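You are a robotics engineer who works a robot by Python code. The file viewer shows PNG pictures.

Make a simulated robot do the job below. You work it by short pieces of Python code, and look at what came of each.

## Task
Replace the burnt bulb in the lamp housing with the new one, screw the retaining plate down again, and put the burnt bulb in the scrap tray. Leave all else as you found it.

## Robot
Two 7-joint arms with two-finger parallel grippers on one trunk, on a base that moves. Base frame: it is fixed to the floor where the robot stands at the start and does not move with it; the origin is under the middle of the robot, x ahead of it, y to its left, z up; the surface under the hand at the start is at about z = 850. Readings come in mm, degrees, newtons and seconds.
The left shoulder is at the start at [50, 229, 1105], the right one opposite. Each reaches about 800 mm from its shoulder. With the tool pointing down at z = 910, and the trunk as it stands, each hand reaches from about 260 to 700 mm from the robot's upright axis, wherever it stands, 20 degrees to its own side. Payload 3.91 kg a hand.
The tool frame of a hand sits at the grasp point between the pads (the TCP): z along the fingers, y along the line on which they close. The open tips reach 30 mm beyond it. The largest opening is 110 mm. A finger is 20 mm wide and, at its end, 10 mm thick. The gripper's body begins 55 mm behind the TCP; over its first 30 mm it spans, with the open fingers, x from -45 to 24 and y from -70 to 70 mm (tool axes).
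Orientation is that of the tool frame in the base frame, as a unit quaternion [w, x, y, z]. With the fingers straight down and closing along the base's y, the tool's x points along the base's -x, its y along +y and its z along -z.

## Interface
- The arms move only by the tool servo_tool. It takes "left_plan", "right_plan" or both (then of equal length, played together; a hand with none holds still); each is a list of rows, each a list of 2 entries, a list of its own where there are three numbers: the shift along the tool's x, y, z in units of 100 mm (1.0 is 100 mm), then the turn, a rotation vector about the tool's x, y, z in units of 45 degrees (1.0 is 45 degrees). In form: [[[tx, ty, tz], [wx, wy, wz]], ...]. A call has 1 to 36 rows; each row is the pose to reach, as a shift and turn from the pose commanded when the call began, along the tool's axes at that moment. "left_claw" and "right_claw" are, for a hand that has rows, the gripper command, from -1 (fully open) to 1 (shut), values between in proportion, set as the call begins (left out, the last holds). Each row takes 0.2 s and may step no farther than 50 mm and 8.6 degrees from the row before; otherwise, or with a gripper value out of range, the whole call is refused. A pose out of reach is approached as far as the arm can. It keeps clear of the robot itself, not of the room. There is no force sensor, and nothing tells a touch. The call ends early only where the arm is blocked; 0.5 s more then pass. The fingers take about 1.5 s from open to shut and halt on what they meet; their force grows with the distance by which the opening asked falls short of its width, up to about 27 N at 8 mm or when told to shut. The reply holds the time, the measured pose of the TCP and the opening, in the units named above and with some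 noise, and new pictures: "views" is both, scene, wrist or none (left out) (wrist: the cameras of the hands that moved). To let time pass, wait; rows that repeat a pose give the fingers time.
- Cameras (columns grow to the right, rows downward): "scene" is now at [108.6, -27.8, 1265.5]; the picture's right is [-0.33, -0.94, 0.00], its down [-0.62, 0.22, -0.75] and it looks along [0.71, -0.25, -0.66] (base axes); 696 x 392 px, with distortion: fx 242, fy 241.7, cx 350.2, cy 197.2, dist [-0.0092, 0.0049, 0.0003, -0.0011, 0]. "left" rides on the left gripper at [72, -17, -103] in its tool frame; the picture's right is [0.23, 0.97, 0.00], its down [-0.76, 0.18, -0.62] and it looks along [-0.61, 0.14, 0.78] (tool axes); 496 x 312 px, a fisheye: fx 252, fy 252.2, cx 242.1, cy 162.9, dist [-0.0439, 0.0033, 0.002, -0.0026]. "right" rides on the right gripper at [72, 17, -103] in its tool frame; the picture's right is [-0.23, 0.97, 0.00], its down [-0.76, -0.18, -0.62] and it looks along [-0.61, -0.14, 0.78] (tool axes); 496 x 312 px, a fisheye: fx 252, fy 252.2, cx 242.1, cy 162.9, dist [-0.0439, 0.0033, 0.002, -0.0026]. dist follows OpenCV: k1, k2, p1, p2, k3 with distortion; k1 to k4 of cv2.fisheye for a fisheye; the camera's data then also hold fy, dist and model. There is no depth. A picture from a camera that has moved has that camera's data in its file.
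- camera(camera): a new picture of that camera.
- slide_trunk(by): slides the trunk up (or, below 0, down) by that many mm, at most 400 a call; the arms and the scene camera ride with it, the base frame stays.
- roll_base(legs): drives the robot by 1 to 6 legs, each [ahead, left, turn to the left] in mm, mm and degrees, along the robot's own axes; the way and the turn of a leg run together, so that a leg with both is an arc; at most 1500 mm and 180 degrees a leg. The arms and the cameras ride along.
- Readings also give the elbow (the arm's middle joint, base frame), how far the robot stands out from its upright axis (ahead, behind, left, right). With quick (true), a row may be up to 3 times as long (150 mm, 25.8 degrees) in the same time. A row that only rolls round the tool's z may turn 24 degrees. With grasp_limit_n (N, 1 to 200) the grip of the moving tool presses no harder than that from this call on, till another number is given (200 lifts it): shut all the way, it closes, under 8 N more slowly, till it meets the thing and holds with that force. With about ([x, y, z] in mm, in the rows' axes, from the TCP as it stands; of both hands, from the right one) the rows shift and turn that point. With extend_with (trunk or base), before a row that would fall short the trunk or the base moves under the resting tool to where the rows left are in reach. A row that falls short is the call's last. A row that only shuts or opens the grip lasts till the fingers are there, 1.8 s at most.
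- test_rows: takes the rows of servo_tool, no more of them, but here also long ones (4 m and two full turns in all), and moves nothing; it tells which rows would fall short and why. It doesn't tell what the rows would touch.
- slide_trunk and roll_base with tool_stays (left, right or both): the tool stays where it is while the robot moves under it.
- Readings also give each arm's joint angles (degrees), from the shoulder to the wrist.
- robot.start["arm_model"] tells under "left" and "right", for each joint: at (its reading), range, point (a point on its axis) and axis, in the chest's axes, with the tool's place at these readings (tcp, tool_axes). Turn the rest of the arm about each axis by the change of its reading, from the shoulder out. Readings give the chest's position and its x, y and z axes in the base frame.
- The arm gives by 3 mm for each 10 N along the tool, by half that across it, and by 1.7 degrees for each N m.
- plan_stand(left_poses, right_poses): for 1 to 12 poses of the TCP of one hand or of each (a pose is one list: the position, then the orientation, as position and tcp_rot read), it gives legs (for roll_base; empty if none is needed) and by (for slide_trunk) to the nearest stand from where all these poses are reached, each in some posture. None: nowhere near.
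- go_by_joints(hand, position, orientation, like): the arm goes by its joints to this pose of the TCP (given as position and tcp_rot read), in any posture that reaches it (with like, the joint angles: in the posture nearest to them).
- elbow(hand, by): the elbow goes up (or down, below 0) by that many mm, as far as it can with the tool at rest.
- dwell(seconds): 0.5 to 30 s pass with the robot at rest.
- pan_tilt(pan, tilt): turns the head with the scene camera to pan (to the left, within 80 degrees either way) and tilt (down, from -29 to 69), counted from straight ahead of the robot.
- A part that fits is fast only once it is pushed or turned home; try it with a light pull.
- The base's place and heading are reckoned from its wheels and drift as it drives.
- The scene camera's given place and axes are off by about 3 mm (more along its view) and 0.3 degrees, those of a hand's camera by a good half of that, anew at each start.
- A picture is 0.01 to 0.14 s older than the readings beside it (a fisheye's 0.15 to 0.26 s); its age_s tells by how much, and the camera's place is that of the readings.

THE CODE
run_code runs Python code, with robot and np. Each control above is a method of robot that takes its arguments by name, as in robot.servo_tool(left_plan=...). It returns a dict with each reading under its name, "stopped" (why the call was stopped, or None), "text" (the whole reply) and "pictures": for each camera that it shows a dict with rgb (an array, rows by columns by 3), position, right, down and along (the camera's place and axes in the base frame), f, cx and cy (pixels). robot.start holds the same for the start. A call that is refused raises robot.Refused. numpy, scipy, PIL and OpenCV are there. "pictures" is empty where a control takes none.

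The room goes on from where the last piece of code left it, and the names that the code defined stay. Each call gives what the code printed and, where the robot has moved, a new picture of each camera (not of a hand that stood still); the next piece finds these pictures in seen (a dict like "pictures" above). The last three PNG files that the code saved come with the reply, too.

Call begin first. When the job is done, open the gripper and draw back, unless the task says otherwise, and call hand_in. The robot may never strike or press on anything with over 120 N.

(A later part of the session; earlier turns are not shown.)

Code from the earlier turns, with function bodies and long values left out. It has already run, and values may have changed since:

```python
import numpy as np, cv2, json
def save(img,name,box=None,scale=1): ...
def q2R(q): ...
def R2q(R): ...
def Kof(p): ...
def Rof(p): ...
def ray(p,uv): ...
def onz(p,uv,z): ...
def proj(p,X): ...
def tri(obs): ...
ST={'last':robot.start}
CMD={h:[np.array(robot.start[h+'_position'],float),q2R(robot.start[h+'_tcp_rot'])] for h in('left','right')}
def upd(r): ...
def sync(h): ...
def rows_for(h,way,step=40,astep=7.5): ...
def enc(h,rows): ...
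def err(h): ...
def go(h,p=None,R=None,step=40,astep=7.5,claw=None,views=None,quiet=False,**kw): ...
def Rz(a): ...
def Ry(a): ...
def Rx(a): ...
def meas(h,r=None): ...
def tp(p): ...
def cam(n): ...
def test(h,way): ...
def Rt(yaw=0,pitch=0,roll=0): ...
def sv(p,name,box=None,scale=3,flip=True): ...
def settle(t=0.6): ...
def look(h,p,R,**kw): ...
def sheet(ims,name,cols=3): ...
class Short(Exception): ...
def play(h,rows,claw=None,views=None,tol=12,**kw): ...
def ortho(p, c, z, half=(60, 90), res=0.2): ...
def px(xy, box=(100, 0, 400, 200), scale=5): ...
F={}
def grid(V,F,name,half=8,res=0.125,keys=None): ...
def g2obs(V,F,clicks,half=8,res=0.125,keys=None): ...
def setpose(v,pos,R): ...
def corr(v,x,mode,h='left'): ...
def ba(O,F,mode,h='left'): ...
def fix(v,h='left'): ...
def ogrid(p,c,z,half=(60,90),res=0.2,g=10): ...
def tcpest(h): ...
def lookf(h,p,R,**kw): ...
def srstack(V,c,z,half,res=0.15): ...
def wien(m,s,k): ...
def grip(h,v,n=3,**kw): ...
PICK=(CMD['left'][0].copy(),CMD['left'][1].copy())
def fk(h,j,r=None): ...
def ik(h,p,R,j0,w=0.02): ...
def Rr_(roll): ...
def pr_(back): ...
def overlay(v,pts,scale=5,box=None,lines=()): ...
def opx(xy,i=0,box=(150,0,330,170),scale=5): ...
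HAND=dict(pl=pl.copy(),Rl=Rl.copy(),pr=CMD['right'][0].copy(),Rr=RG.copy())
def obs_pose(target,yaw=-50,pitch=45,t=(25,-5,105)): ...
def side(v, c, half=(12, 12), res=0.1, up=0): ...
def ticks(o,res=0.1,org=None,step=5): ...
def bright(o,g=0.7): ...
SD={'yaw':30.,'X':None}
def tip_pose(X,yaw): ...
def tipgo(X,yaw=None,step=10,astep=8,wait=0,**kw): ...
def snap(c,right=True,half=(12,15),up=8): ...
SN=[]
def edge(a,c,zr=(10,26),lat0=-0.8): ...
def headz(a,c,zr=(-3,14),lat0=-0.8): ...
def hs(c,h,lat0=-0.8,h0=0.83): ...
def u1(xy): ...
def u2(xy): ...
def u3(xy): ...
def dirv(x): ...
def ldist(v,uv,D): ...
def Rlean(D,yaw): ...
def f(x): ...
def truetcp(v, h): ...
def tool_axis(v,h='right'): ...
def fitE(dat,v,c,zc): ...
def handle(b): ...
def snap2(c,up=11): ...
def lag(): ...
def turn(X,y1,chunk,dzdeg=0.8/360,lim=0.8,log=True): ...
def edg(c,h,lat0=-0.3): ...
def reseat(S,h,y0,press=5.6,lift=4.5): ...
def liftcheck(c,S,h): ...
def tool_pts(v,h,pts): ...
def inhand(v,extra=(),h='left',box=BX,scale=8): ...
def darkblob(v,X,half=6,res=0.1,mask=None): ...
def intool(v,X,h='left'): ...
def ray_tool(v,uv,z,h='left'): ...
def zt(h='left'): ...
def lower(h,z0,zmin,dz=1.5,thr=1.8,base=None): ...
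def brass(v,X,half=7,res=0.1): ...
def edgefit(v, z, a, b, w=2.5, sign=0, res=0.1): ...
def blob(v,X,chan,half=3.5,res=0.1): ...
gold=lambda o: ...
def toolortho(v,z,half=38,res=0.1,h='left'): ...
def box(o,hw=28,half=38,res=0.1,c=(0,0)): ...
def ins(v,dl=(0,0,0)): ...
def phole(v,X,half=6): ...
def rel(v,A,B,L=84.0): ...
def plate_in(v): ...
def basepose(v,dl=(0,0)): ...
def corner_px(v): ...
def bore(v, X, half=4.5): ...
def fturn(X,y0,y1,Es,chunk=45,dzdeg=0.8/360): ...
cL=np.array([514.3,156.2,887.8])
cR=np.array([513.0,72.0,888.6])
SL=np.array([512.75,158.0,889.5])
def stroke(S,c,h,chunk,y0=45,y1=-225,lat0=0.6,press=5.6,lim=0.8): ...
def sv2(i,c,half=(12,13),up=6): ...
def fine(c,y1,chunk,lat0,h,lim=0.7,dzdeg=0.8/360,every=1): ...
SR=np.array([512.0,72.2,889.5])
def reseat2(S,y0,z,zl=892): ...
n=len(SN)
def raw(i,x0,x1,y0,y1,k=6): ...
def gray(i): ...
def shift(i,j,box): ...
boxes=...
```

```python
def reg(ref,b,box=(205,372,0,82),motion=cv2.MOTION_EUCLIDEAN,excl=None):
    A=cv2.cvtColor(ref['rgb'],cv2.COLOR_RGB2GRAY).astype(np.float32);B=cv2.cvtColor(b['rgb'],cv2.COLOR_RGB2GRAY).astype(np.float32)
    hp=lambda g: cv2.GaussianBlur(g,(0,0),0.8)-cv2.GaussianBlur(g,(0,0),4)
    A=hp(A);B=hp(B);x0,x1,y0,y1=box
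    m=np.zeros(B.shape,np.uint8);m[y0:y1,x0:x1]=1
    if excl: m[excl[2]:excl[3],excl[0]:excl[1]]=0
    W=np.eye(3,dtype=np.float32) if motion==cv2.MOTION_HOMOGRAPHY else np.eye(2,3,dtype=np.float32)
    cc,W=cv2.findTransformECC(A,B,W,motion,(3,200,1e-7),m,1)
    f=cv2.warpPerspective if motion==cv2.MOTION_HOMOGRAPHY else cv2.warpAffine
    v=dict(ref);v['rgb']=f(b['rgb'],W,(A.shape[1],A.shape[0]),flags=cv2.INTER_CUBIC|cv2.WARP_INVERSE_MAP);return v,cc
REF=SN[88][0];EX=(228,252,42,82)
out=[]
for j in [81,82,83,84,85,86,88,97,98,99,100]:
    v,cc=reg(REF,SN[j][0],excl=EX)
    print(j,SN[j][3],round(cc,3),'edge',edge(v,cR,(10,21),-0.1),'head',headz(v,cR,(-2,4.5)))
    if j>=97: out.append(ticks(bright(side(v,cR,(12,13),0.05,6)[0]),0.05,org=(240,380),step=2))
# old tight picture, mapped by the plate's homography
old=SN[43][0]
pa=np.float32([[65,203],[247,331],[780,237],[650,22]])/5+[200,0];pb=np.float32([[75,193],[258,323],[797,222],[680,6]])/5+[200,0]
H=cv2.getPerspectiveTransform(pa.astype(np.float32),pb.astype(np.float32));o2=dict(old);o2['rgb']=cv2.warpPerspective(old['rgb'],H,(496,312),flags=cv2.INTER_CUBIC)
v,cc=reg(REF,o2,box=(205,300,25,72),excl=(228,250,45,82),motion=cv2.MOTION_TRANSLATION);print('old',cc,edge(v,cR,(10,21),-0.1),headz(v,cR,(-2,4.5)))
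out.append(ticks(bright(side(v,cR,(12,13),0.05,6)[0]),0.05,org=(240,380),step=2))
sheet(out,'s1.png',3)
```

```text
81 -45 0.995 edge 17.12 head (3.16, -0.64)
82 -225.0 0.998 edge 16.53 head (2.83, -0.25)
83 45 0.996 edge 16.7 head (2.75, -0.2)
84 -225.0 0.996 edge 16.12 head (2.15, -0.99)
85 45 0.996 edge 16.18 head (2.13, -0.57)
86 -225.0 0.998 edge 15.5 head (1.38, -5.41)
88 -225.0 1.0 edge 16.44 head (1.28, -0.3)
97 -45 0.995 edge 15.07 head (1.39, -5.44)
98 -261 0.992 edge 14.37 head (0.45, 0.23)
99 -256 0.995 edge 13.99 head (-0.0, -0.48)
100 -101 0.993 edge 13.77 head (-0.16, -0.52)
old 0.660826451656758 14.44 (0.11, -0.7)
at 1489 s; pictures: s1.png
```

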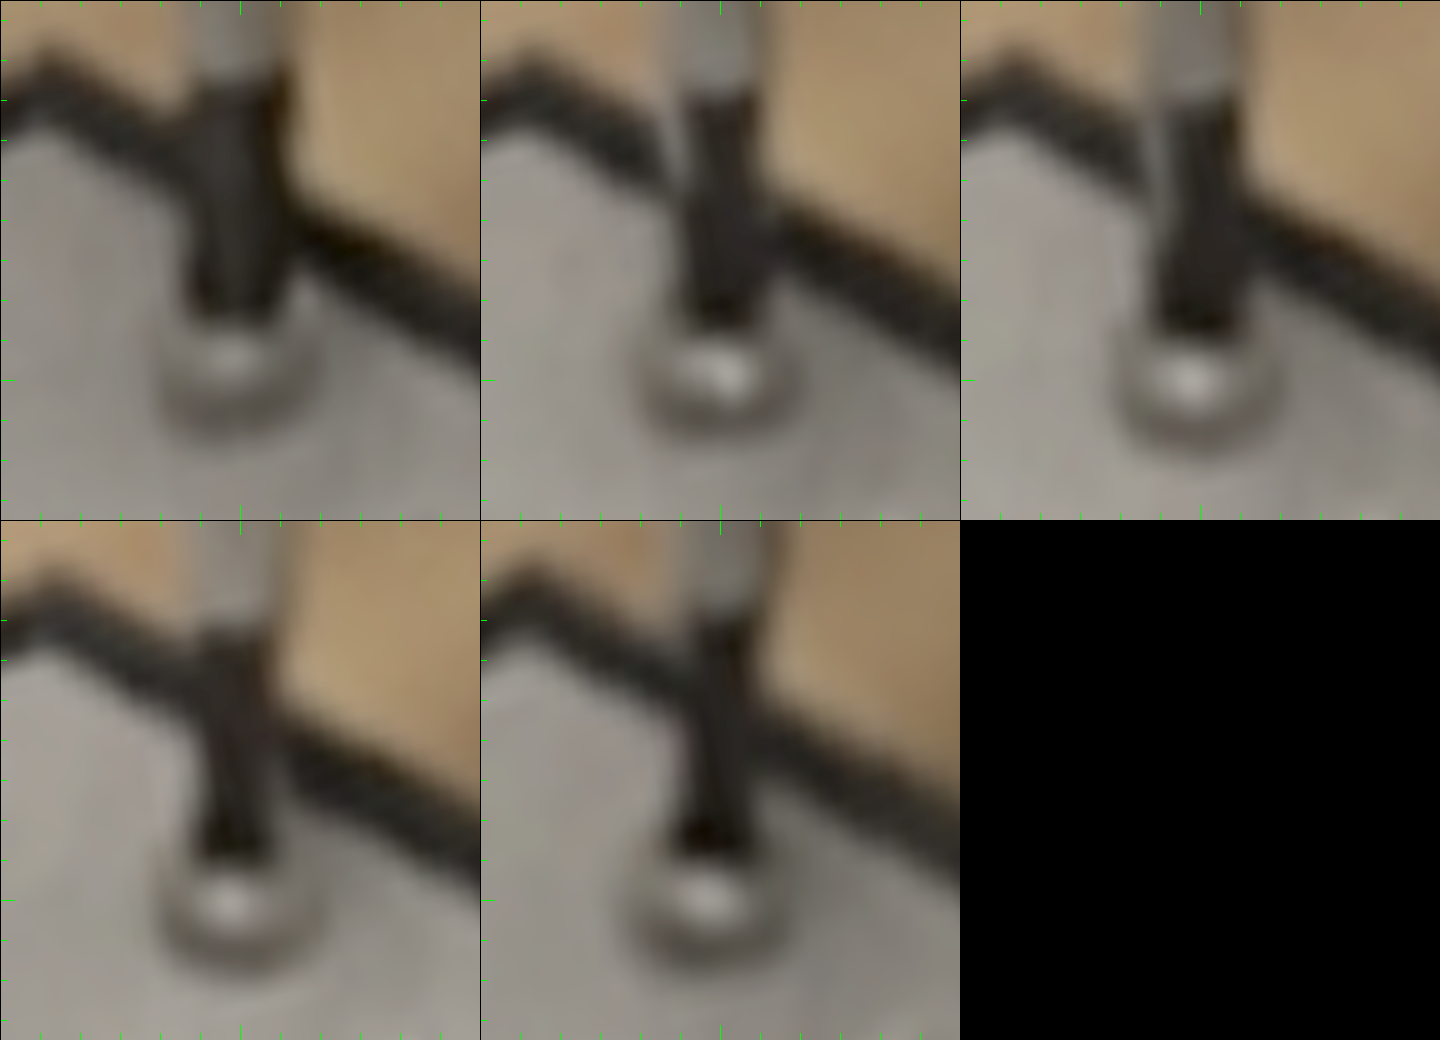

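```python
def fine2(c,y1,chunk,lat0,lim=0.7,dzdeg=0.8/360,every=1,zr=(10,21)):
    y=SD['yaw'];X=SD['X'].copy();y0=y;op0=ST['last']['right_opening'];k=0;L=[]
    while y>y1+1e-6:
        y=max(y1,y-chunk);tipgo(X+[0,0,dzdeg*(y-y0)],y);k+=1
        lg=lag();op=ST['last']['right_opening'];e=err('right')[0];L.append(lg)
        stop=abs(lg)>lim or abs(op-op0)>0.25
        if k%every==0 or stop:
            v,cc=reg(REF,cam('left'),excl=EX);print(round(y),'lag',L,'op',op,'ez %.1f'%e[2],'edge',edge(v,c,zr,lat0));L=[]
        if stop: print('RESIST');return False
    return True
ok=fine2(cR,-265,4,-0.1,every=3)
sheet([snap2(cR)],'s1.png',1)
```

```text
-113 lag [-0.09, -0.03, 0.17] op 31.5 ez 6.5 edge 13.87
-125 lag [0.11, 0.08, 0.06] op 31.5 ez 6.4 edge 13.8
-137 lag [0.14, 0.22, 0.36] op 31.5 ez 6.4 edge 13.75
-149 lag [0.16, 0.22, 0.42] op 31.5 ez 6.8 edge 13.76
-161 lag [0.51, 0.38, 0.25] op 31.5 ez 7.4 edge 13.59
-173 lag [0.47, 0.22, 0.43] op 31.5 ez 6.6 edge 13.64
-185 lag [0.15, 0.31, 0.44] op 31.5 ez 6.7 edge 13.79
-197 lag [-0.03, 0.27, 0.42] op 31.5 ez 6.6 edge 13.7
-209 lag [0.29, 0.48, 0.11] op 31.5 ez 6.6 edge 13.8
-221 lag [0.06, 0.53, 0.32] op 31.5 ez 6.7 edge 13.81
-233 lag [0.4, 0.59, 0.49] op 31.5 ez 6.8 edge 13.83
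-237 lag [0.89] op 31.5 ez 6.8 edge 13.8
RESIST
at 1509 s; pictures: scene, right, s1.png
```

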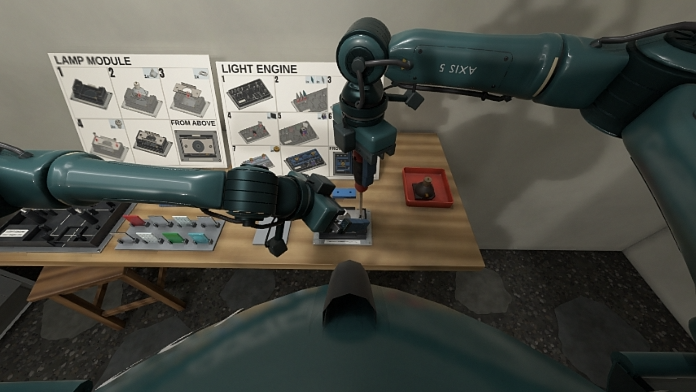

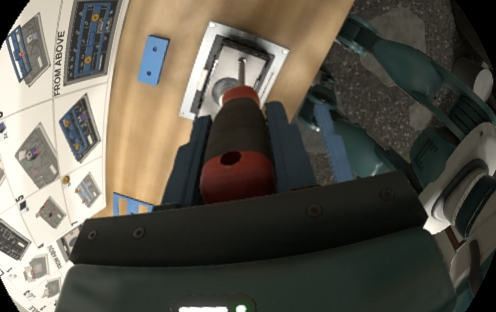

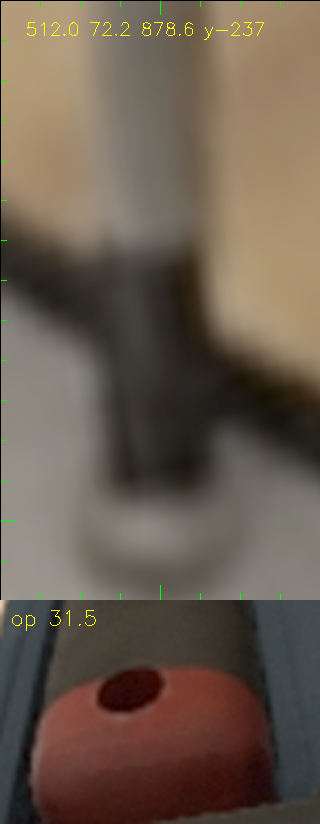

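```python
settle(0.5);print(lag())
ok=fine2(cR,-263,2,-0.1,lim=1.25,every=1)
sheet([snap2(cR)],'s1.png',1)
```

```text
0.06
-239 lag [0.6] op 31.5 ez 6.8 edge 13.8
-241 lag [0.57] op 31.5 ez 6.8 edge 13.78
-243 lag [0.37] op 31.5 ez 6.8 edge 13.71
-245 lag [0.34] op 31.5 ez 6.8 edge 13.74
-247 lag [0.32] op 31.5 ez 7.3 edge 13.64
-249 lag [0.37] op 31.5 ez 5.9 edge 13.66
-251 lag [0.75] op 31.5 ez 7.2 edge 13.83
-253 lag [0.56] op 31.5 ez 7.2 edge 13.79
-255 lag [0.78] op 31.5 ez 7.2 edge 13.57
-257 lag [0.59] op 31.5 ez 7.8 edge 13.82
-259 lag [0.64] op 31.5 ez 5.7 edge 13.86
-261 lag [0.53] op 31.5 ez 7.3 edge 13.75
-263 lag [0.58] op 31.5 ez 6.6 edge 13.87
at 1516 s; pictures: scene, right, s1.png
```

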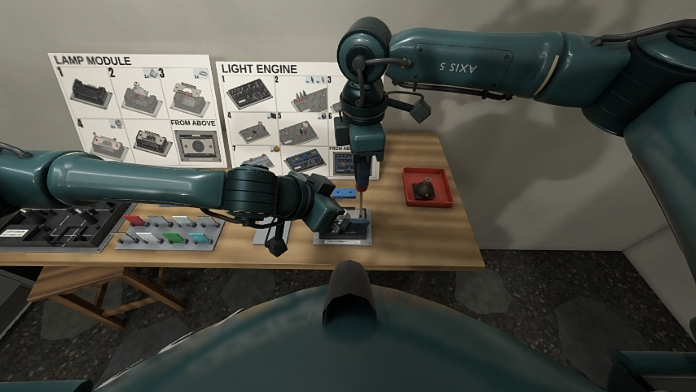

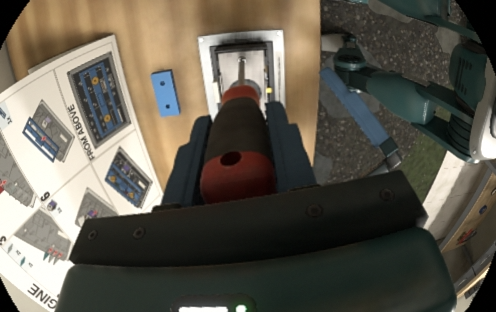

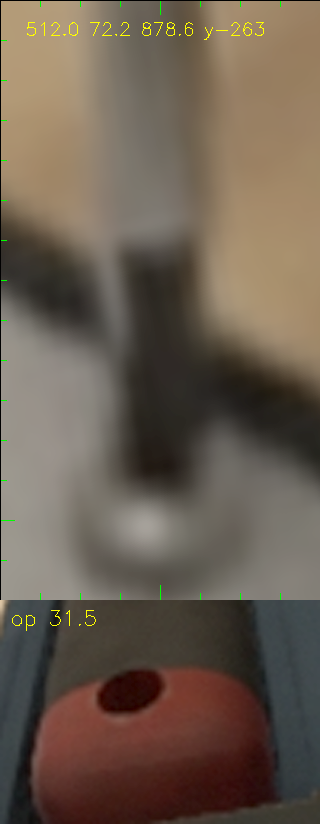

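```python
for j in [43,44,45,46,47,48]:
    v,cc=reg(SN[43][0],SN[j][0],excl=(226,252,42,82));print(j,SN[j][3],np.round(SN[j][2],1),round(cc,3),edge(v,F['sR'],(10,21),-0.3),headz(v,F['sR'],(-2,4.5)))
print(proj(SN[7][0],np.array([F['sL']])))
for j in range(7,18):
    v,cc=reg(SN[7][0],SN[j][0],box=(140,300,0,90),excl=(226,252,42,90));print(j,SN[j][3],round(cc,3),edge(v,F['sL'],(10,21),-0.8),headz(v,F['sL'],(-2,4.5)))
```

```text
43 -270 [511.3  74.3 883.5] 1.0 13.88 (0.12, -0.95)
44 -222 [511.3  74.3 883.6] 0.992 14.01 (0.21, -1.24)
45 -174 [511.3  74.3 883.7] 0.989 14.07 (3.42, -5.23)
46 45 [511.3  74.3 885.2] 0.993 15.21 (1.37, -1.17)
47 45 [511.3  74.3 885.8] 0.993 15.93 (1.88, -1.4)
48 45 [511.3  74.3 886.4] 0.994 16.49 (2.67, -0.72)
[237.72  54.31]
7 -270 1.0 15.77 (0.86, -0.85)
8 -255 0.993 15.71 (0.86, -1.06)
9 -240 0.991 14.92 (0.9, -0.93)
10 -225 0.991 14.97 (0.98, -0.92)
11 -210 0.988 14.99 (1.01, -0.94)
12 -195 0.987 14.98 (1.01, -0.98)
13 -180 0.986 15.0 (1.04, -0.83)
14 -165 0.984 14.98 (1.07, -0.75)
15 -100 0.993 15.03 (1.24, -0.6)
16 -30 0.987 15.25 (1.26, -0.49)
17 45 0.988 15.63 (1.36, -0.41)
at 1516 s; pictures: none, as the robot has not moved
```

```python
settle(0.5);print('held',lag())
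tipgo(SD['X'],-261,wait=1)
tipgo([SR[0],SR[1],891],step=3,wait=1)
print('free',err('right'))
tipgo(SD['X'],-225,wait=1)
L=[]
for y in range(-229,-266,-4):
    tipgo(SD['X'],y);L.append(lag())
print(L,np.mean(L),err('right'))
sheet([snap(cR,up=8)],'s1.png',1)
```

```text
held 0.49
free (array([0.81, 3.18, 5.4 ]), array([ 0.02,  0.26, -0.21]))
[-0.08, -0.18, -0.1, -0.16, -0.3, 0.05, -0.09, -0.3, 0.2, -0.13] -0.10900000000000003 (array([-0.74,  3.66,  7.  ]), array([ 0.06,  0.1 , -0.13]))
at 1526 s; pictures: scene, right, s1.png
```

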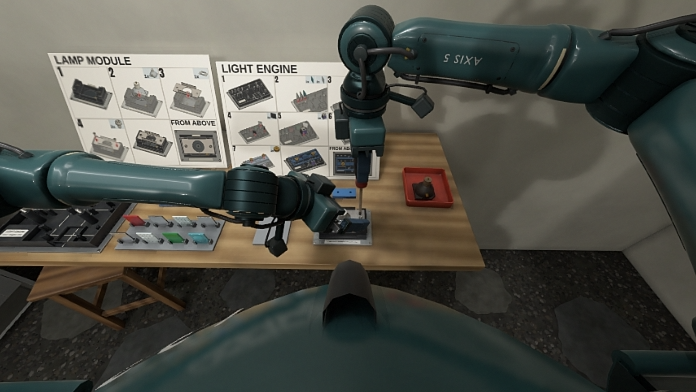

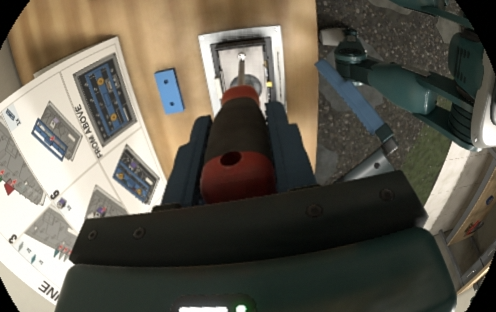

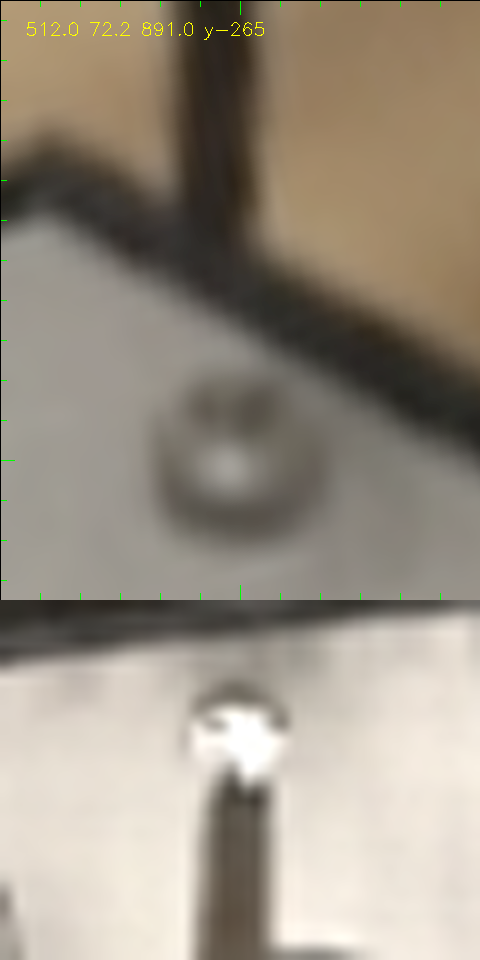

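```python
REFR=REF
tipgo([SR[0],SR[1],935],-200,step=10)
p,R=obs_pose(cL);go('left',p,R)
tipgo([SL[0],SL[1]-3,935],-45,step=10)
tipgo([SL[0],SL[1]-3,905],-45,step=8,wait=1)
es=[]
for y in [-45,-15,15,45]:
    tipgo(SD['X'],y,wait=1);es.append(err('right')[0])
es=np.array(es);print(es)
d=es.mean(0)-np.array([0.9,-0.1,-0.3]);print('drift',d)
CMD['right'][0]=CMD['right'][0]+d;SD['X']=SD['X']+d
tipgo([SL[0],SL[1],894],45,step=4,wait=1)
o1=snap(cL,up=8);print(err('right'))
tipgo([SL[0],SL[1],894],-45,wait=1)
o2=snap(cL,up=8);print(err('right'))
sheet([o1,o2],'s1.png',2)
```

```text
left at [481.16 203.16 982.2 ] err [-0.61  0.41  2.48] [-0.07 -0.17 -0.08] open 110.1 j [84.4, 59.1, -104.2, 132.4, -133.6, 39.3, -139.1]
[[0.42 2.81 5.9 ]
 [1.58 3.42 5.9 ]
 [1.37 2.52 5.5 ]
 [1.41 2.06 5.3 ]]
drift [0.29 2.8  5.95]
(array([ 0.71, -0.77,  1.2 ]), array([ 0.12, -0.19, -0.  ]))
(array([ 1.36,  1.02, -0.1 ]), array([-0.11,  0.02, -0.1 ]))
at 1545 s; pictures: scene, right, left, s1.png
```

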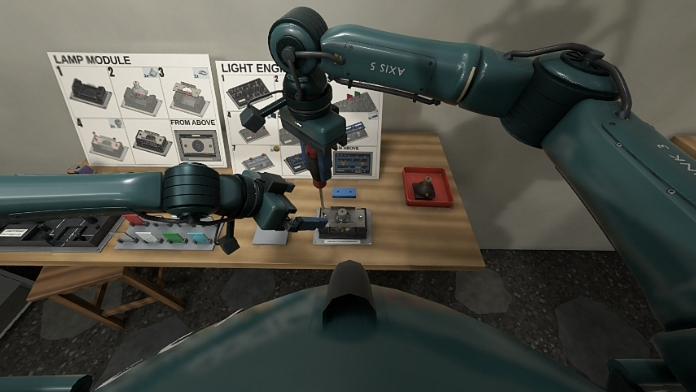

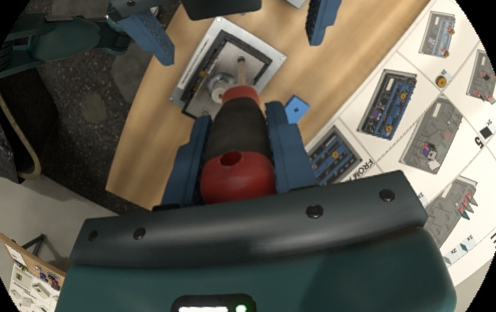

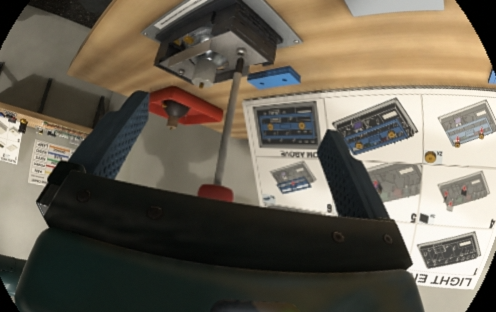

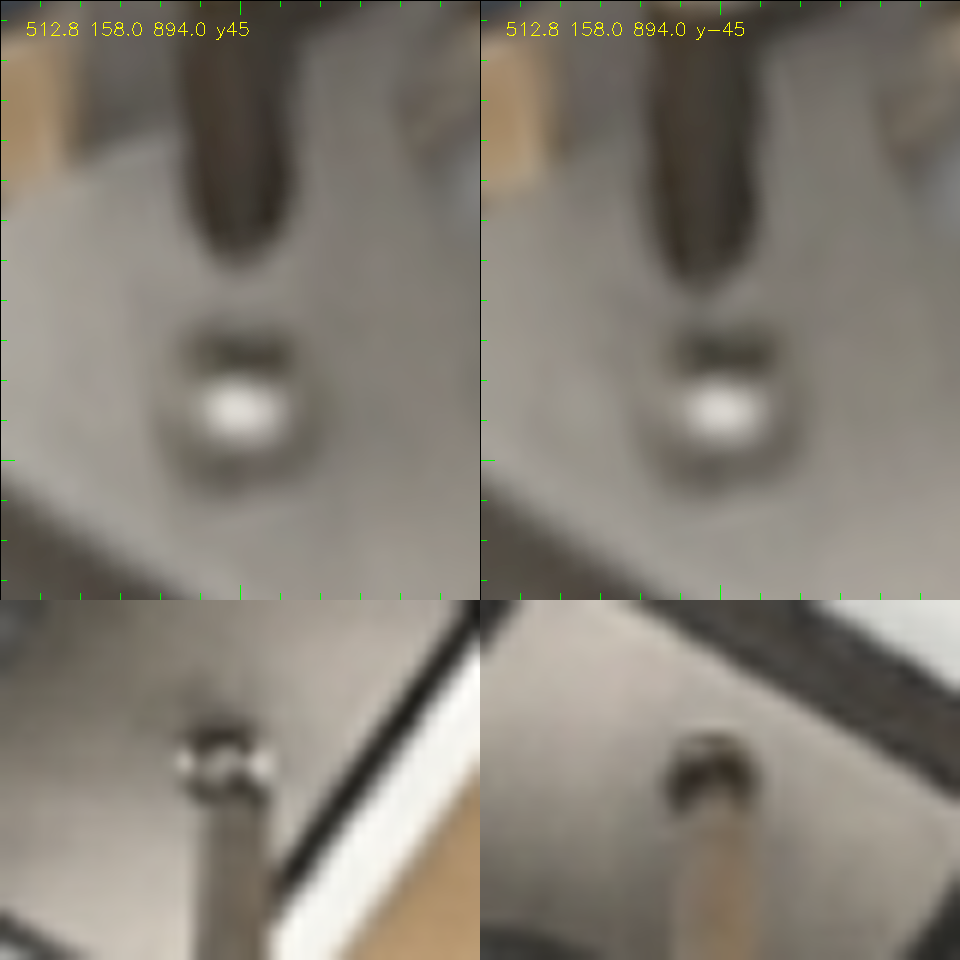

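```python
SL=np.array([512.7,157.4,889.5])
tipgo([SL[0],SL[1],893],50,wait=1);print(err('right')[0])
tipgo([SL[0],SL[1],884.0],step=2.5,wait=1);print(err('right')[0])
oa=snap2(cL);REF=SN[-1][0];print(proj(REF,np.array([cL])))
def reg2(b): return reg(REF,b,box=BOX,excl=EX)
BOX=(140,302,0,90);EX=(228,254,44,90)
def fine2(c,y1,chunk,lat0,lim=0.7,dzdeg=0.8/360,every=1,zr=(10,21)):
    y=SD['yaw'];X=SD['X'].copy();y0=y;op0=ST['last']['right_opening'];k=0;L=[]
    while y>y1+1e-6:
        y=max(y1,y-chunk);tipgo(X+[0,0,dzdeg*(y-y0)],y);k+=1
        lg=lag();op=ST['last']['right_opening'];e=err('right')[0];L.append(lg)
        stop=abs(lg)>lim or abs(op-op0)>0.25
        if k%every==0 or stop:
            v,cc=reg2(cam('left'));print(round(y),'lag',L,'op',op,'ez %.1f'%e[2],'edge',edge(v,c,zr,lat0),'head',headz(v,c,(-2,5))[0]);L=[]
        if stop: print('RESIST');return False
    return True
print(edge(REF,cL,(10,21),0),headz(REF,cL,(-2,5)))
ok=fine2(cL,-238,9,0.0,every=2)
sheet([oa,snap2(cL)],'s1.png',2)
```

```text
[-0.03  0.76 -2.6 ]
[ 0.86 -0.19  3.3 ]
[242.05  50.17]
15.95 (1.94, 0.42)
32 lag [-0.09, -0.01] op 31.5 ez 3.2 edge 15.86 head 2.03
14 lag [-0.08, -0.14] op 31.5 ez 1.7 edge 15.64 head 1.71
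-4 lag [0.11, -0.09] op 31.5 ez 1.7 edge 15.64 head 1.68
-22 lag [-0.32, 0.2] op 31.5 ez 1.7 edge 15.59 head 1.62
-40 lag [-0.14, -0.27] op 31.5 ez 2.1 edge 15.57 head 1.52
-58 lag [0.18, -0.15] op 31.5 ez 2.0 edge 15.57 head 1.51
-76 lag [-0.33, 0.24] op 31.5 ez 1.8 edge 15.54 head 1.56
-94 lag [-0.13, 0.16] op 31.5 ez 1.7 edge 15.43 head 1.55
-112 lag [0.12, -0.31] op 31.5 ez 1.6 edge 15.38 head 1.52
-130 lag [-0.06, -0.28] op 31.5 ez 3.3 edge 15.39 head 1.52
-148 lag [0.13, -0.24] op 31.5 ez 3.8 edge 15.28 head 1.45
-166 lag [-0.19, -0.25] op 31.5 ez 2.1 edge 15.18 head 1.41
-184 lag [-0.23, -0.2] op 31.5 ez 2.2 edge 15.28 head 1.43
-202 lag [-0.21, 0.2] op 31.5 ez 2.0 edge 15.19 head 1.35
-220 lag [-0.04, -0.17] op 31.5 ez 1.8 edge 15.11 head 1.33
-238 lag [-0.24, 0.17] op 31.5 ez 2.1 edge 15.03 head 1.28
at 1575 s; pictures: scene, right, s1.png
```

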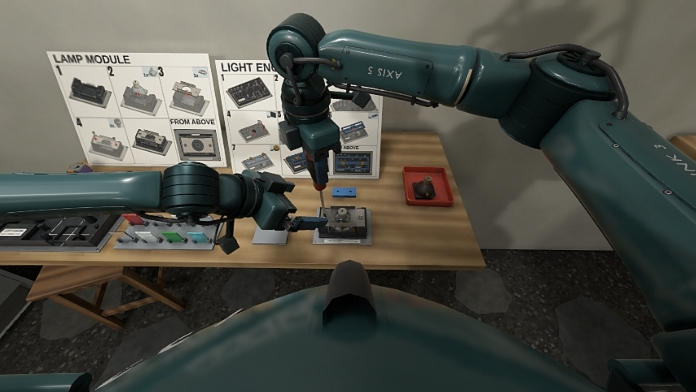

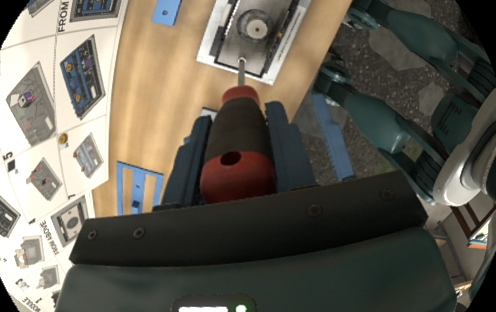

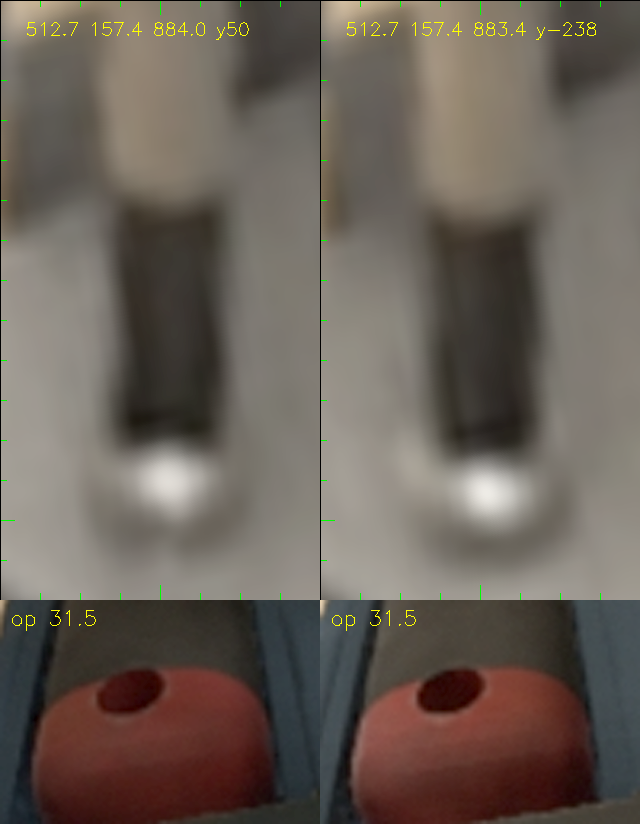

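```python
reseat2(SL,37,883.0,893)
oa=snap2(cL)
ok=fine2(cL,-251,6,0.0,every=3,lim=0.8)
sheet([oa,snap2(cL)],'s1.png',2)
```

```text
free err [ 0.35  0.47 -0.  ] pressed [ 0.72 -0.25  2.6 ]
19 lag [0.07, -0.13, -0.2] op 31.5 ez 3.3 edge 15.05 head 1.27
1 lag [-0.05, 0.07, -0.05] op 31.5 ez 2.7 edge 15.02 head 1.18
-17 lag [0.22, 0.08, 0.06] op 31.5 ez 2.3 edge 15.03 head 1.12
-35 lag [-0.03, 0.11, 0.12] op 31.5 ez 2.7 edge 14.88 head 1.17
-53 lag [0.06, -0.33, -0.09] op 31.5 ez 3.0 edge 14.94 head 1.14
-71 lag [-0.05, 0.18, 0.1] op 31.5 ez 2.9 edge 14.94 head 1.11
-89 lag [-0.14, 0.0, 0.12] op 31.5 ez 2.8 edge 14.83 head 1.13
-107 lag [-0.33, 0.07, 0.02] op 31.5 ez 2.8 edge 14.85 head 1.17
-125 lag [-0.08, 0.0, -0.16] op 31.5 ez 2.1 edge 14.81 head 1.13
-143 lag [0.25, 0.13, 0.08] op 31.5 ez 3.2 edge 14.82 head 1.15
-161 lag [-0.05, -0.01, 0.02] op 31.5 ez 3.4 edge 14.82 head 1.01
-179 lag [0.06, -0.04, 0.29] op 31.5 ez 3.2 edge 14.67 head 0.98
-197 lag [0.33, 0.19, 0.2] op 31.5 ez 1.4 edge 14.63 head 0.92
-215 lag [0.33, 0.47, 0.63] op 31.5 ez 3.9 edge 14.71 head 0.91
-233 lag [0.32, 0.08, 0.65] op 31.5 ez 2.9 edge 14.66 head 0.86
-251 lag [0.11, 0.18, 0.27] op 31.5 ez 3.7 edge 14.67 head 1.05
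at 1614 s; pictures: scene, right, s1.png
```

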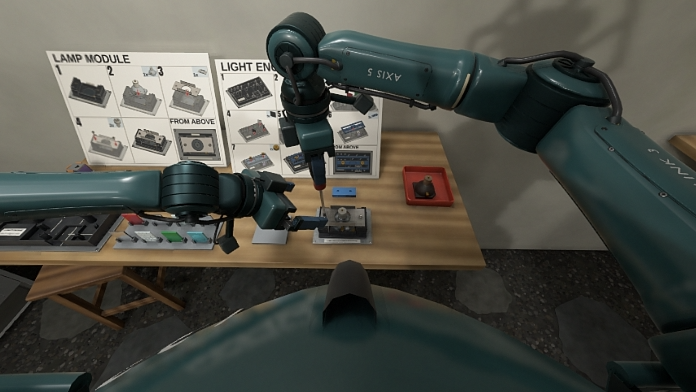

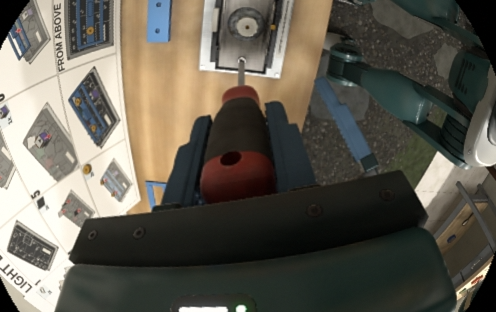

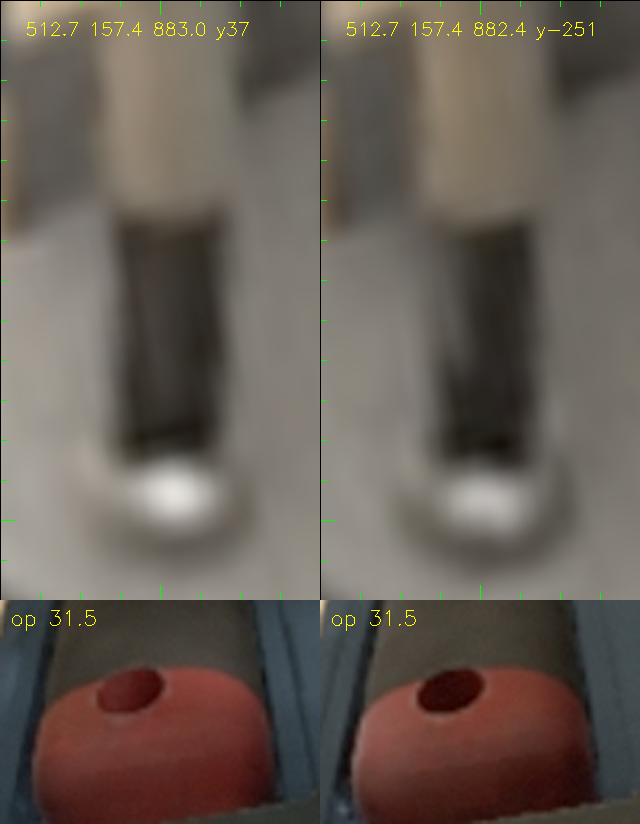

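```python
tipgo(SD['X'],-249.5,wait=1)
reseat2(SL,24,882.3,893)
oa=snap2(cL)
ok=fine2(cL,-68,4,0.0,every=3,lim=1.1)
sheet([oa,snap2(cL)],'s1.png',2)
```

```text
free err [-0.52  1.5  -0.1 ] pressed [0.84 0.41 3.2 ]
12 lag [0.06, 0.5, 0.25] op 31.5 ez 2.8 edge 14.73 head 1.0
0 lag [0.11, 0.66, 0.48] op 31.5 ez 3.2 edge 14.79 head 0.98
-12 lag [0.39, 0.63, 0.71] op 31.5 ez 3.2 edge 14.76 head 0.86
-24 lag [0.65, 0.52, 0.46] op 31.5 ez 2.4 edge 14.75 head 0.84
-36 lag [0.35, 0.55, 0.71] op 31.5 ez 3.2 edge 14.77 head 0.87
-48 lag [0.65, 0.64, 0.73] op 31.5 ez 3.3 edge 14.79 head 0.83
-60 lag [0.63, 0.78, 1.11] op 31.5 ez 3.3 edge 14.73 head 0.86
RESIST
at 1639 s; pictures: scene, right, s1.png
```

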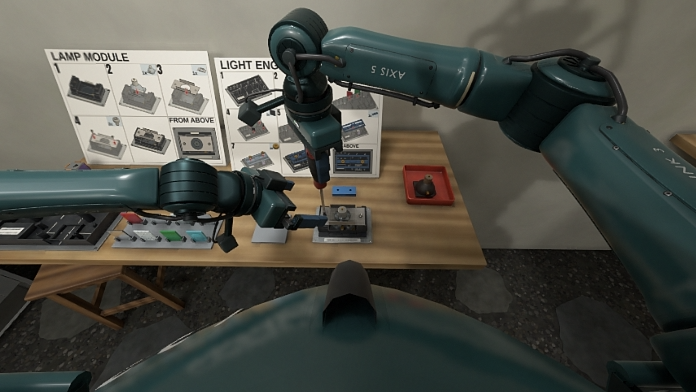

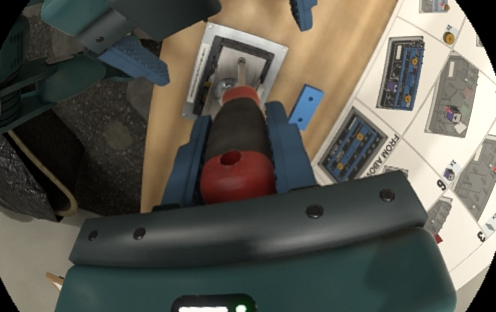

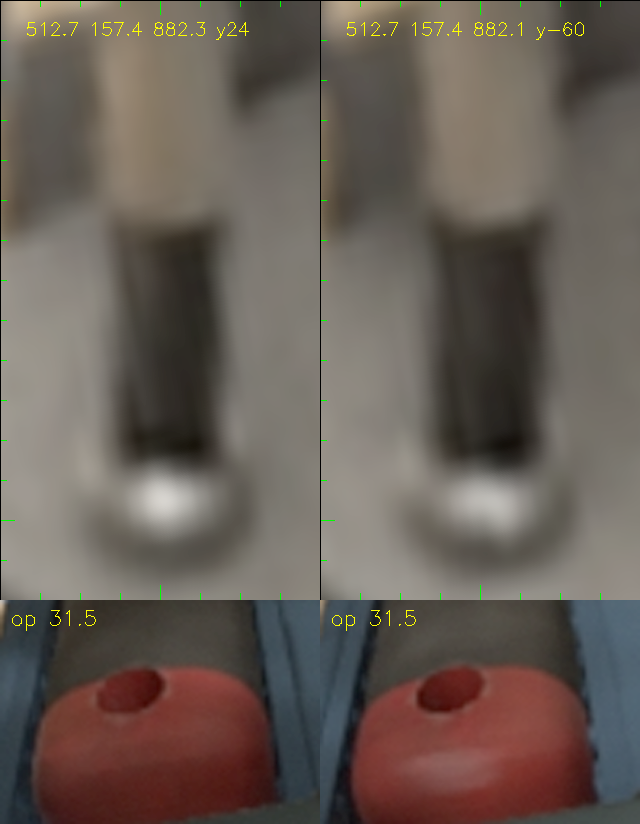

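```python
settle(0.5);print('held',lag())
tipgo(SD['X'],-58,wait=1)
tipgo([SL[0],SL[1],896],step=3,wait=1);print(err('right'))
o=snap(cL,up=6)
tipgo([SL[0],SL[1],945],-58,step=10)
tipgo([500,20,965],-30,step=30)
print(HAND);print(PICK)
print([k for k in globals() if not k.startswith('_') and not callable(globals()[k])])
sheet([o],'s1.png',1)
```

```text
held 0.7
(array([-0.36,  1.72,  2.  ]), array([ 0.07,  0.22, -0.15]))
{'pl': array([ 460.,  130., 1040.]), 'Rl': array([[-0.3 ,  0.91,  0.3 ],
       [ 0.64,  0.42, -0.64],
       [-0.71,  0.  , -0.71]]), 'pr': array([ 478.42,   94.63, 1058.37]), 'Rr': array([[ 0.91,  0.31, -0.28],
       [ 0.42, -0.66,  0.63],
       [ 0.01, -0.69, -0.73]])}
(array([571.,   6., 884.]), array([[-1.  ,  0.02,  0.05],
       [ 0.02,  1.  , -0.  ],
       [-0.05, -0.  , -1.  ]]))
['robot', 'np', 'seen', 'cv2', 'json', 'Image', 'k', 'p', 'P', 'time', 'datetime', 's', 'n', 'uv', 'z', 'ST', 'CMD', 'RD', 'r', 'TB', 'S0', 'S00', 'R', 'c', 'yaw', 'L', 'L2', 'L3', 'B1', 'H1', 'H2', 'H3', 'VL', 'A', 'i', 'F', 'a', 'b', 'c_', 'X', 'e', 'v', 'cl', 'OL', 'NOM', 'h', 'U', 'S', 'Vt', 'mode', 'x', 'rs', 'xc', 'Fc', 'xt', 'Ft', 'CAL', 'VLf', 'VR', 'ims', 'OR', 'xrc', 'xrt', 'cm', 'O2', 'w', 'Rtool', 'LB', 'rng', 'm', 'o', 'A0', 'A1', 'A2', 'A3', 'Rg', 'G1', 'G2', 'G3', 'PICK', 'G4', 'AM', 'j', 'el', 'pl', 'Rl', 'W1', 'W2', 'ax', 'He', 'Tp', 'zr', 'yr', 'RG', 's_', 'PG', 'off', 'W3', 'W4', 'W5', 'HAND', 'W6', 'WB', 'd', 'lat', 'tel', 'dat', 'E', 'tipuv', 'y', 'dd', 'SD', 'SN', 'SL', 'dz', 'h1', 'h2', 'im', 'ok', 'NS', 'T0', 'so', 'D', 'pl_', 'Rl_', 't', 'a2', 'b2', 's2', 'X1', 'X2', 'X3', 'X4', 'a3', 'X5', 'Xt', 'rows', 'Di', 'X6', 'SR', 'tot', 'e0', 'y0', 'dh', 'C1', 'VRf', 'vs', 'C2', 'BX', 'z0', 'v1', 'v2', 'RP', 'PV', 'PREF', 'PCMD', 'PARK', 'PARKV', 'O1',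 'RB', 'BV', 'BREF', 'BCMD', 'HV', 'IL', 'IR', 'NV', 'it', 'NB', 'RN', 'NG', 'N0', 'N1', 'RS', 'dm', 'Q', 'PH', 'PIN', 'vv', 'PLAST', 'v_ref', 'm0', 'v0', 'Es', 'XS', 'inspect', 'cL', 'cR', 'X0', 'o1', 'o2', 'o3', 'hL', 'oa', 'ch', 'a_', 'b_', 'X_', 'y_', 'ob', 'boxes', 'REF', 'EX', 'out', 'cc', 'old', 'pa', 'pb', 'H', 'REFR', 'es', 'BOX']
at 1645 s; pictures: scene, right, s1.png
```

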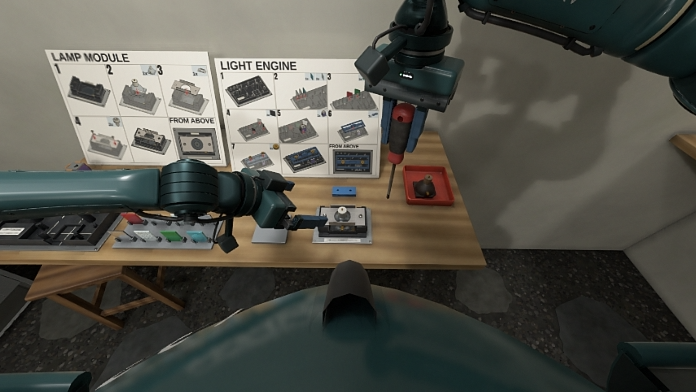

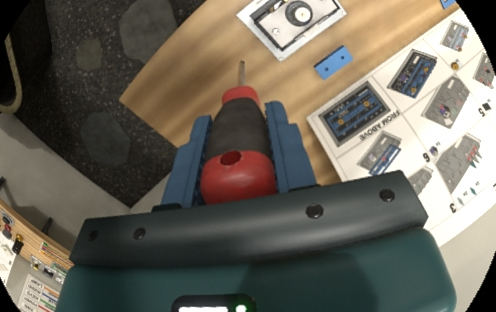

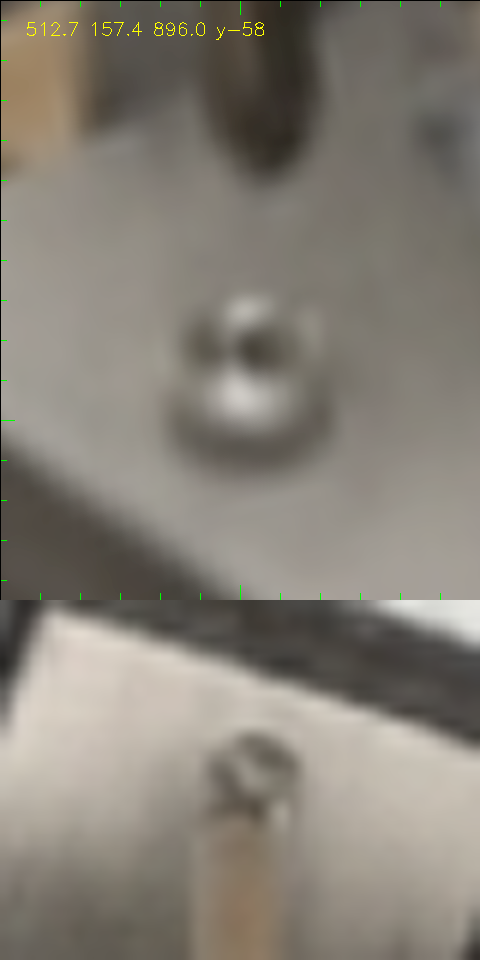

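```python
p,R=obs_pose(cR,t=(25,-5,112));go('left',p,R)
SR=np.array([512.6,71.9,889.5])
tipgo([SR[0],SR[1],940],10,step=20)
tipgo([SR[0],SR[1],900],10,step=10)
tipgo([SR[0],SR[1],893],10,step=4,wait=1)
o1=snap(cR,up=6);print(err('right'))
tipgo([SR[0],SR[1],893],45,wait=1)
o2=snap(cR,up=6);print(err('right'))
sheet([o1,o2],'s1.png',2)
```

```text
left at [477.17 122.09 986.  ] err [-0.12 -0.25  0.53] [ 0.   -0.14  0.11] open 110.1 j [82.6, 42.1, -99.7, 130.2, -139.4, 50.7, -125.5]
(array([-0.6 ,  1.53,  0.9 ]), array([-0.11, -0.03, -0.38]))
(array([-0.23,  0.74,  0.9 ]), array([ 0.  ,  0.  , -0.23]))
at 1651 s; pictures: scene, right, left, s1.png
```

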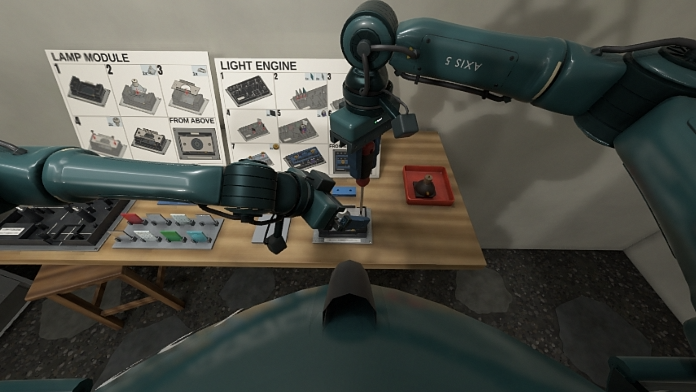

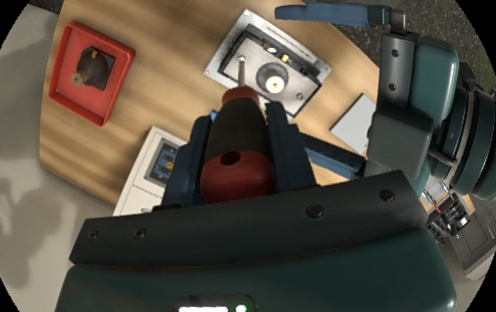

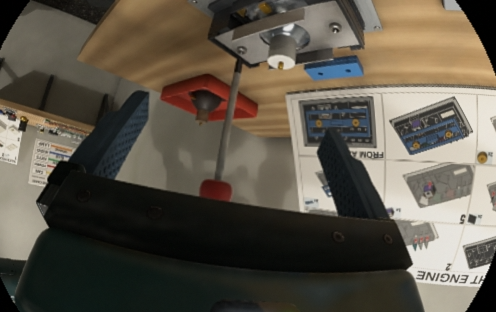

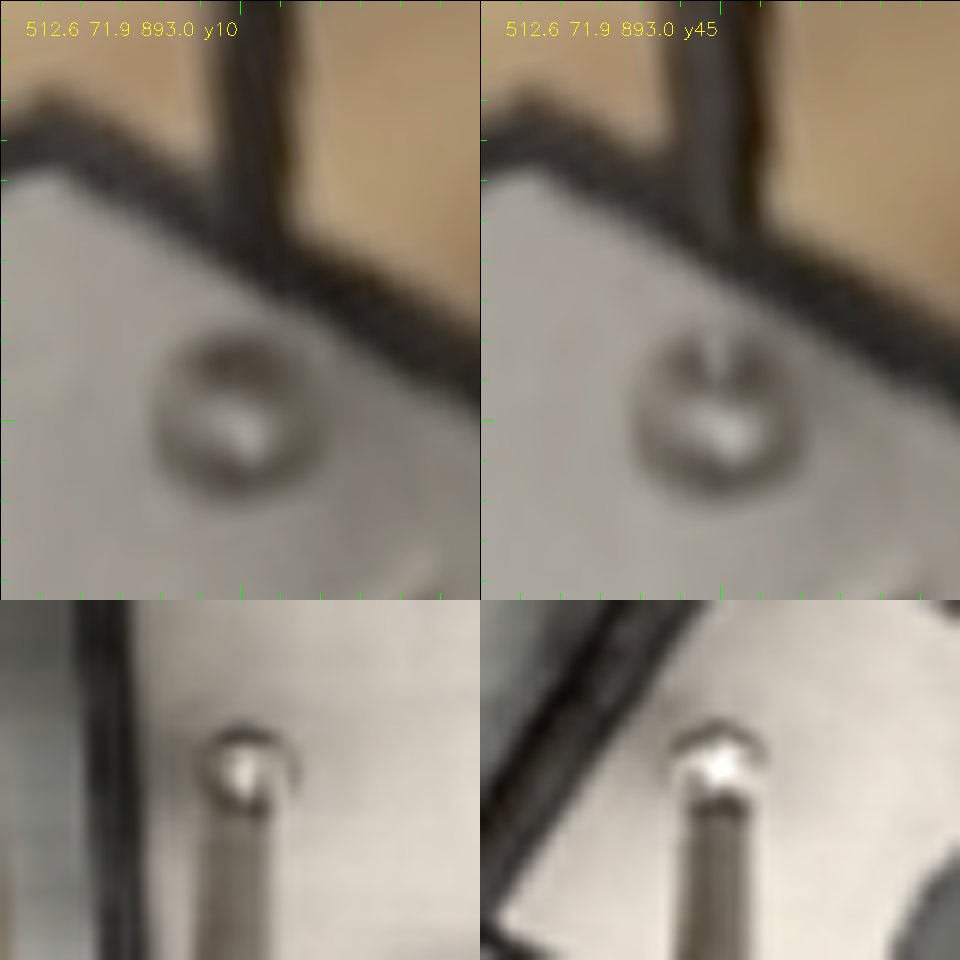

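```python
SR=np.array([512.9,72.2,889.5])
tipgo([SR[0],SR[1],892],11,wait=1)
tipgo([SR[0],SR[1],882.0],step=2.5,wait=1);print(err('right'))
oa=snap2(cR);REF=SN[-1][0];BOX=(205,372,0,82);EX=(228,252,42,82)
print(edge(REF,cR,(10,21),0),headz(REF,cR,(-2,4.5)))
ok=fine2(cR,-25,3,-0.1,every=2,lim=0.95)
sheet([oa,snap2(cR)],'s1.png',2)
```

```text
(array([0.21, 1.62, 4.  ]), array([ 0.08,  0.14, -0.12]))
13.83 (-0.71, 0.39)
5 lag [0.11, 0.81] op 31.5 ez 4.0 edge 13.61 head 2.44
-1 lag [0.68, 0.67] op 31.5 ez 4.0 edge 13.67 head 2.24
-7 lag [0.63, 0.8] op 31.5 ez 3.0 edge 13.72 head 2.28
-13 lag [0.49, 0.88] op 31.5 ez 3.1 edge 13.58 head -0.78
-16 lag [1.02] op 31.5 ez 3.1 edge 13.59 head -0.76
RESIST
at 1660 s; pictures: scene, right, s1.png
```

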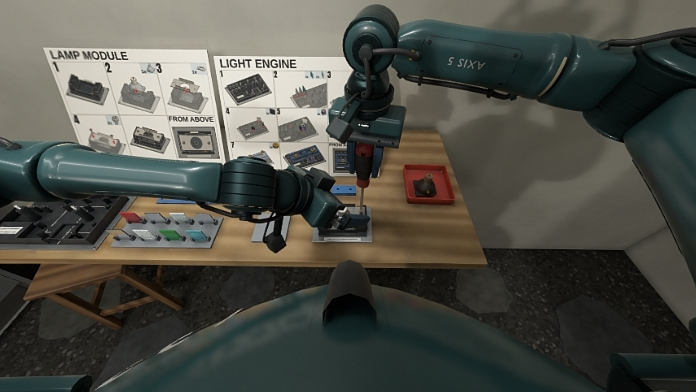

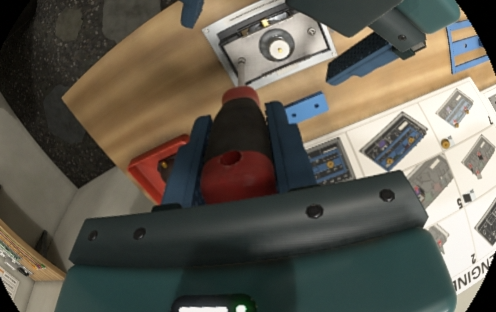

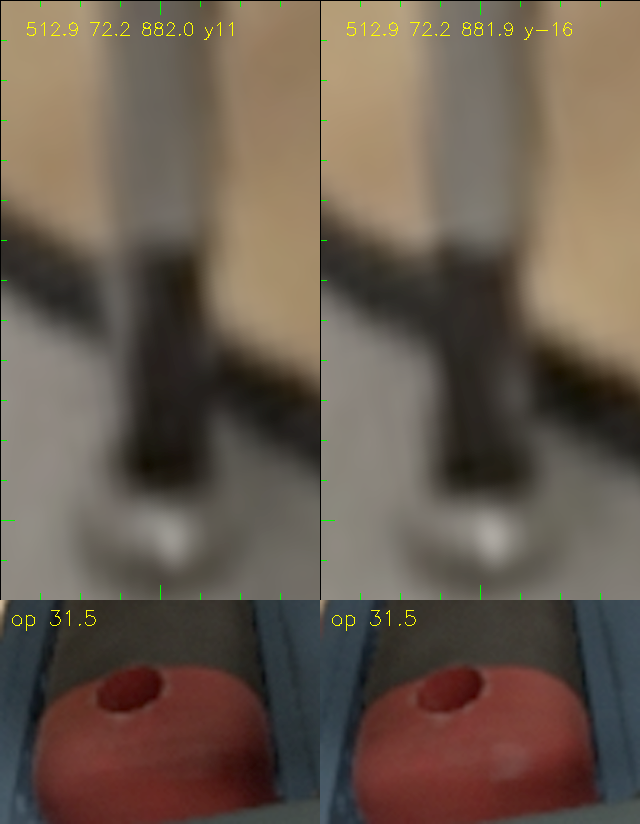

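```python
tipgo(SD['X'],-14,wait=1)
tipgo([SR[0],SR[1],897],step=3,wait=1);print(err('right'))
tipgo([SR[0],SR[1],945],step=10)
tipgo([500,-60,975],-30,step=30)
def desc(x):
    if isinstance(x,dict): return 'dict '+str(list(x.keys()))
    if isinstance(x,(list,tuple)): return 'list%d '%len(x)+desc(x[0])
    return str(type(x))
for nme in ['G1','G2','G3','G4','W1','W2','W3','W4','W5','W6','WB','S0','S00']: print(nme,desc(globals()[nme]))
```

```text
(array([0.3 , 1.39, 1.6 ]), array([ 0.12, -0.11, -0.26]))
G1 dict ['position', 'right', 'down', 'along', 'f', 'cx', 'cy', 'fy', 'dist', 'model', 'age_s', 'rgb', 'tcp']
G2 dict ['position', 'right', 'down', 'along', 'f', 'cx', 'cy', 'fy', 'dist', 'model', 'age_s', 'rgb', 'tcp']
G3 dict ['position', 'right', 'down', 'along', 'f', 'cx', 'cy', 'fy', 'dist', 'model', 'age_s', 'rgb', 'tcp']
G4 dict ['position', 'right', 'down', 'along', 'f', 'cx', 'cy', 'fy', 'dist', 'model', 'age_s', 'rgb', 'tcp']
W1 dict ['position', 'right', 'down', 'along', 'f', 'cx', 'cy', 'fy', 'dist', 'model', 'age_s', 'rgb', 'tcp']
W2 dict ['position', 'right', 'down', 'along', 'f', 'cx', 'cy', 'fy', 'dist', 'model', 'age_s', 'rgb', 'tcp']
W3 dict ['position', 'right', 'down', 'along', 'f', 'cx', 'cy', 'fy', 'dist', 'model', 'age_s', 'rgb', 'tcp']
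W4 dict ['position', 'right', 'down', 'along', 'f', 'cx', 'cy', 'fy', 'dist', 'model', 'age_s', 'rgb', 'tcp']
W5 dict ['position', 'right', 'down', 'along', 'f', 'cx', 'cy', 'fy', 'dist', 'model', 'age_s', 'rgb', 'tcp']
W6 dict ['position', 'right', 'down', 'along', 'f', 'cx', 'cy', 'fy', 'dist', 'model', 'age_s', 'rgb', 'tcp']
WB list8 list3 <class 'int'>
S0 dict ['position', 'right', 'down', 'along', 'f', 'cx', 'cy', 'fy', 'dist', 'model', 'age_s', 'rgb']
S00 dict ['position', 'right', 'down', 'along', 'f', 'cx', 'cy', 'fy', 'dist', 'model', 'age_s', 'rgb']
at 1664 s; pictures: scene, right
```

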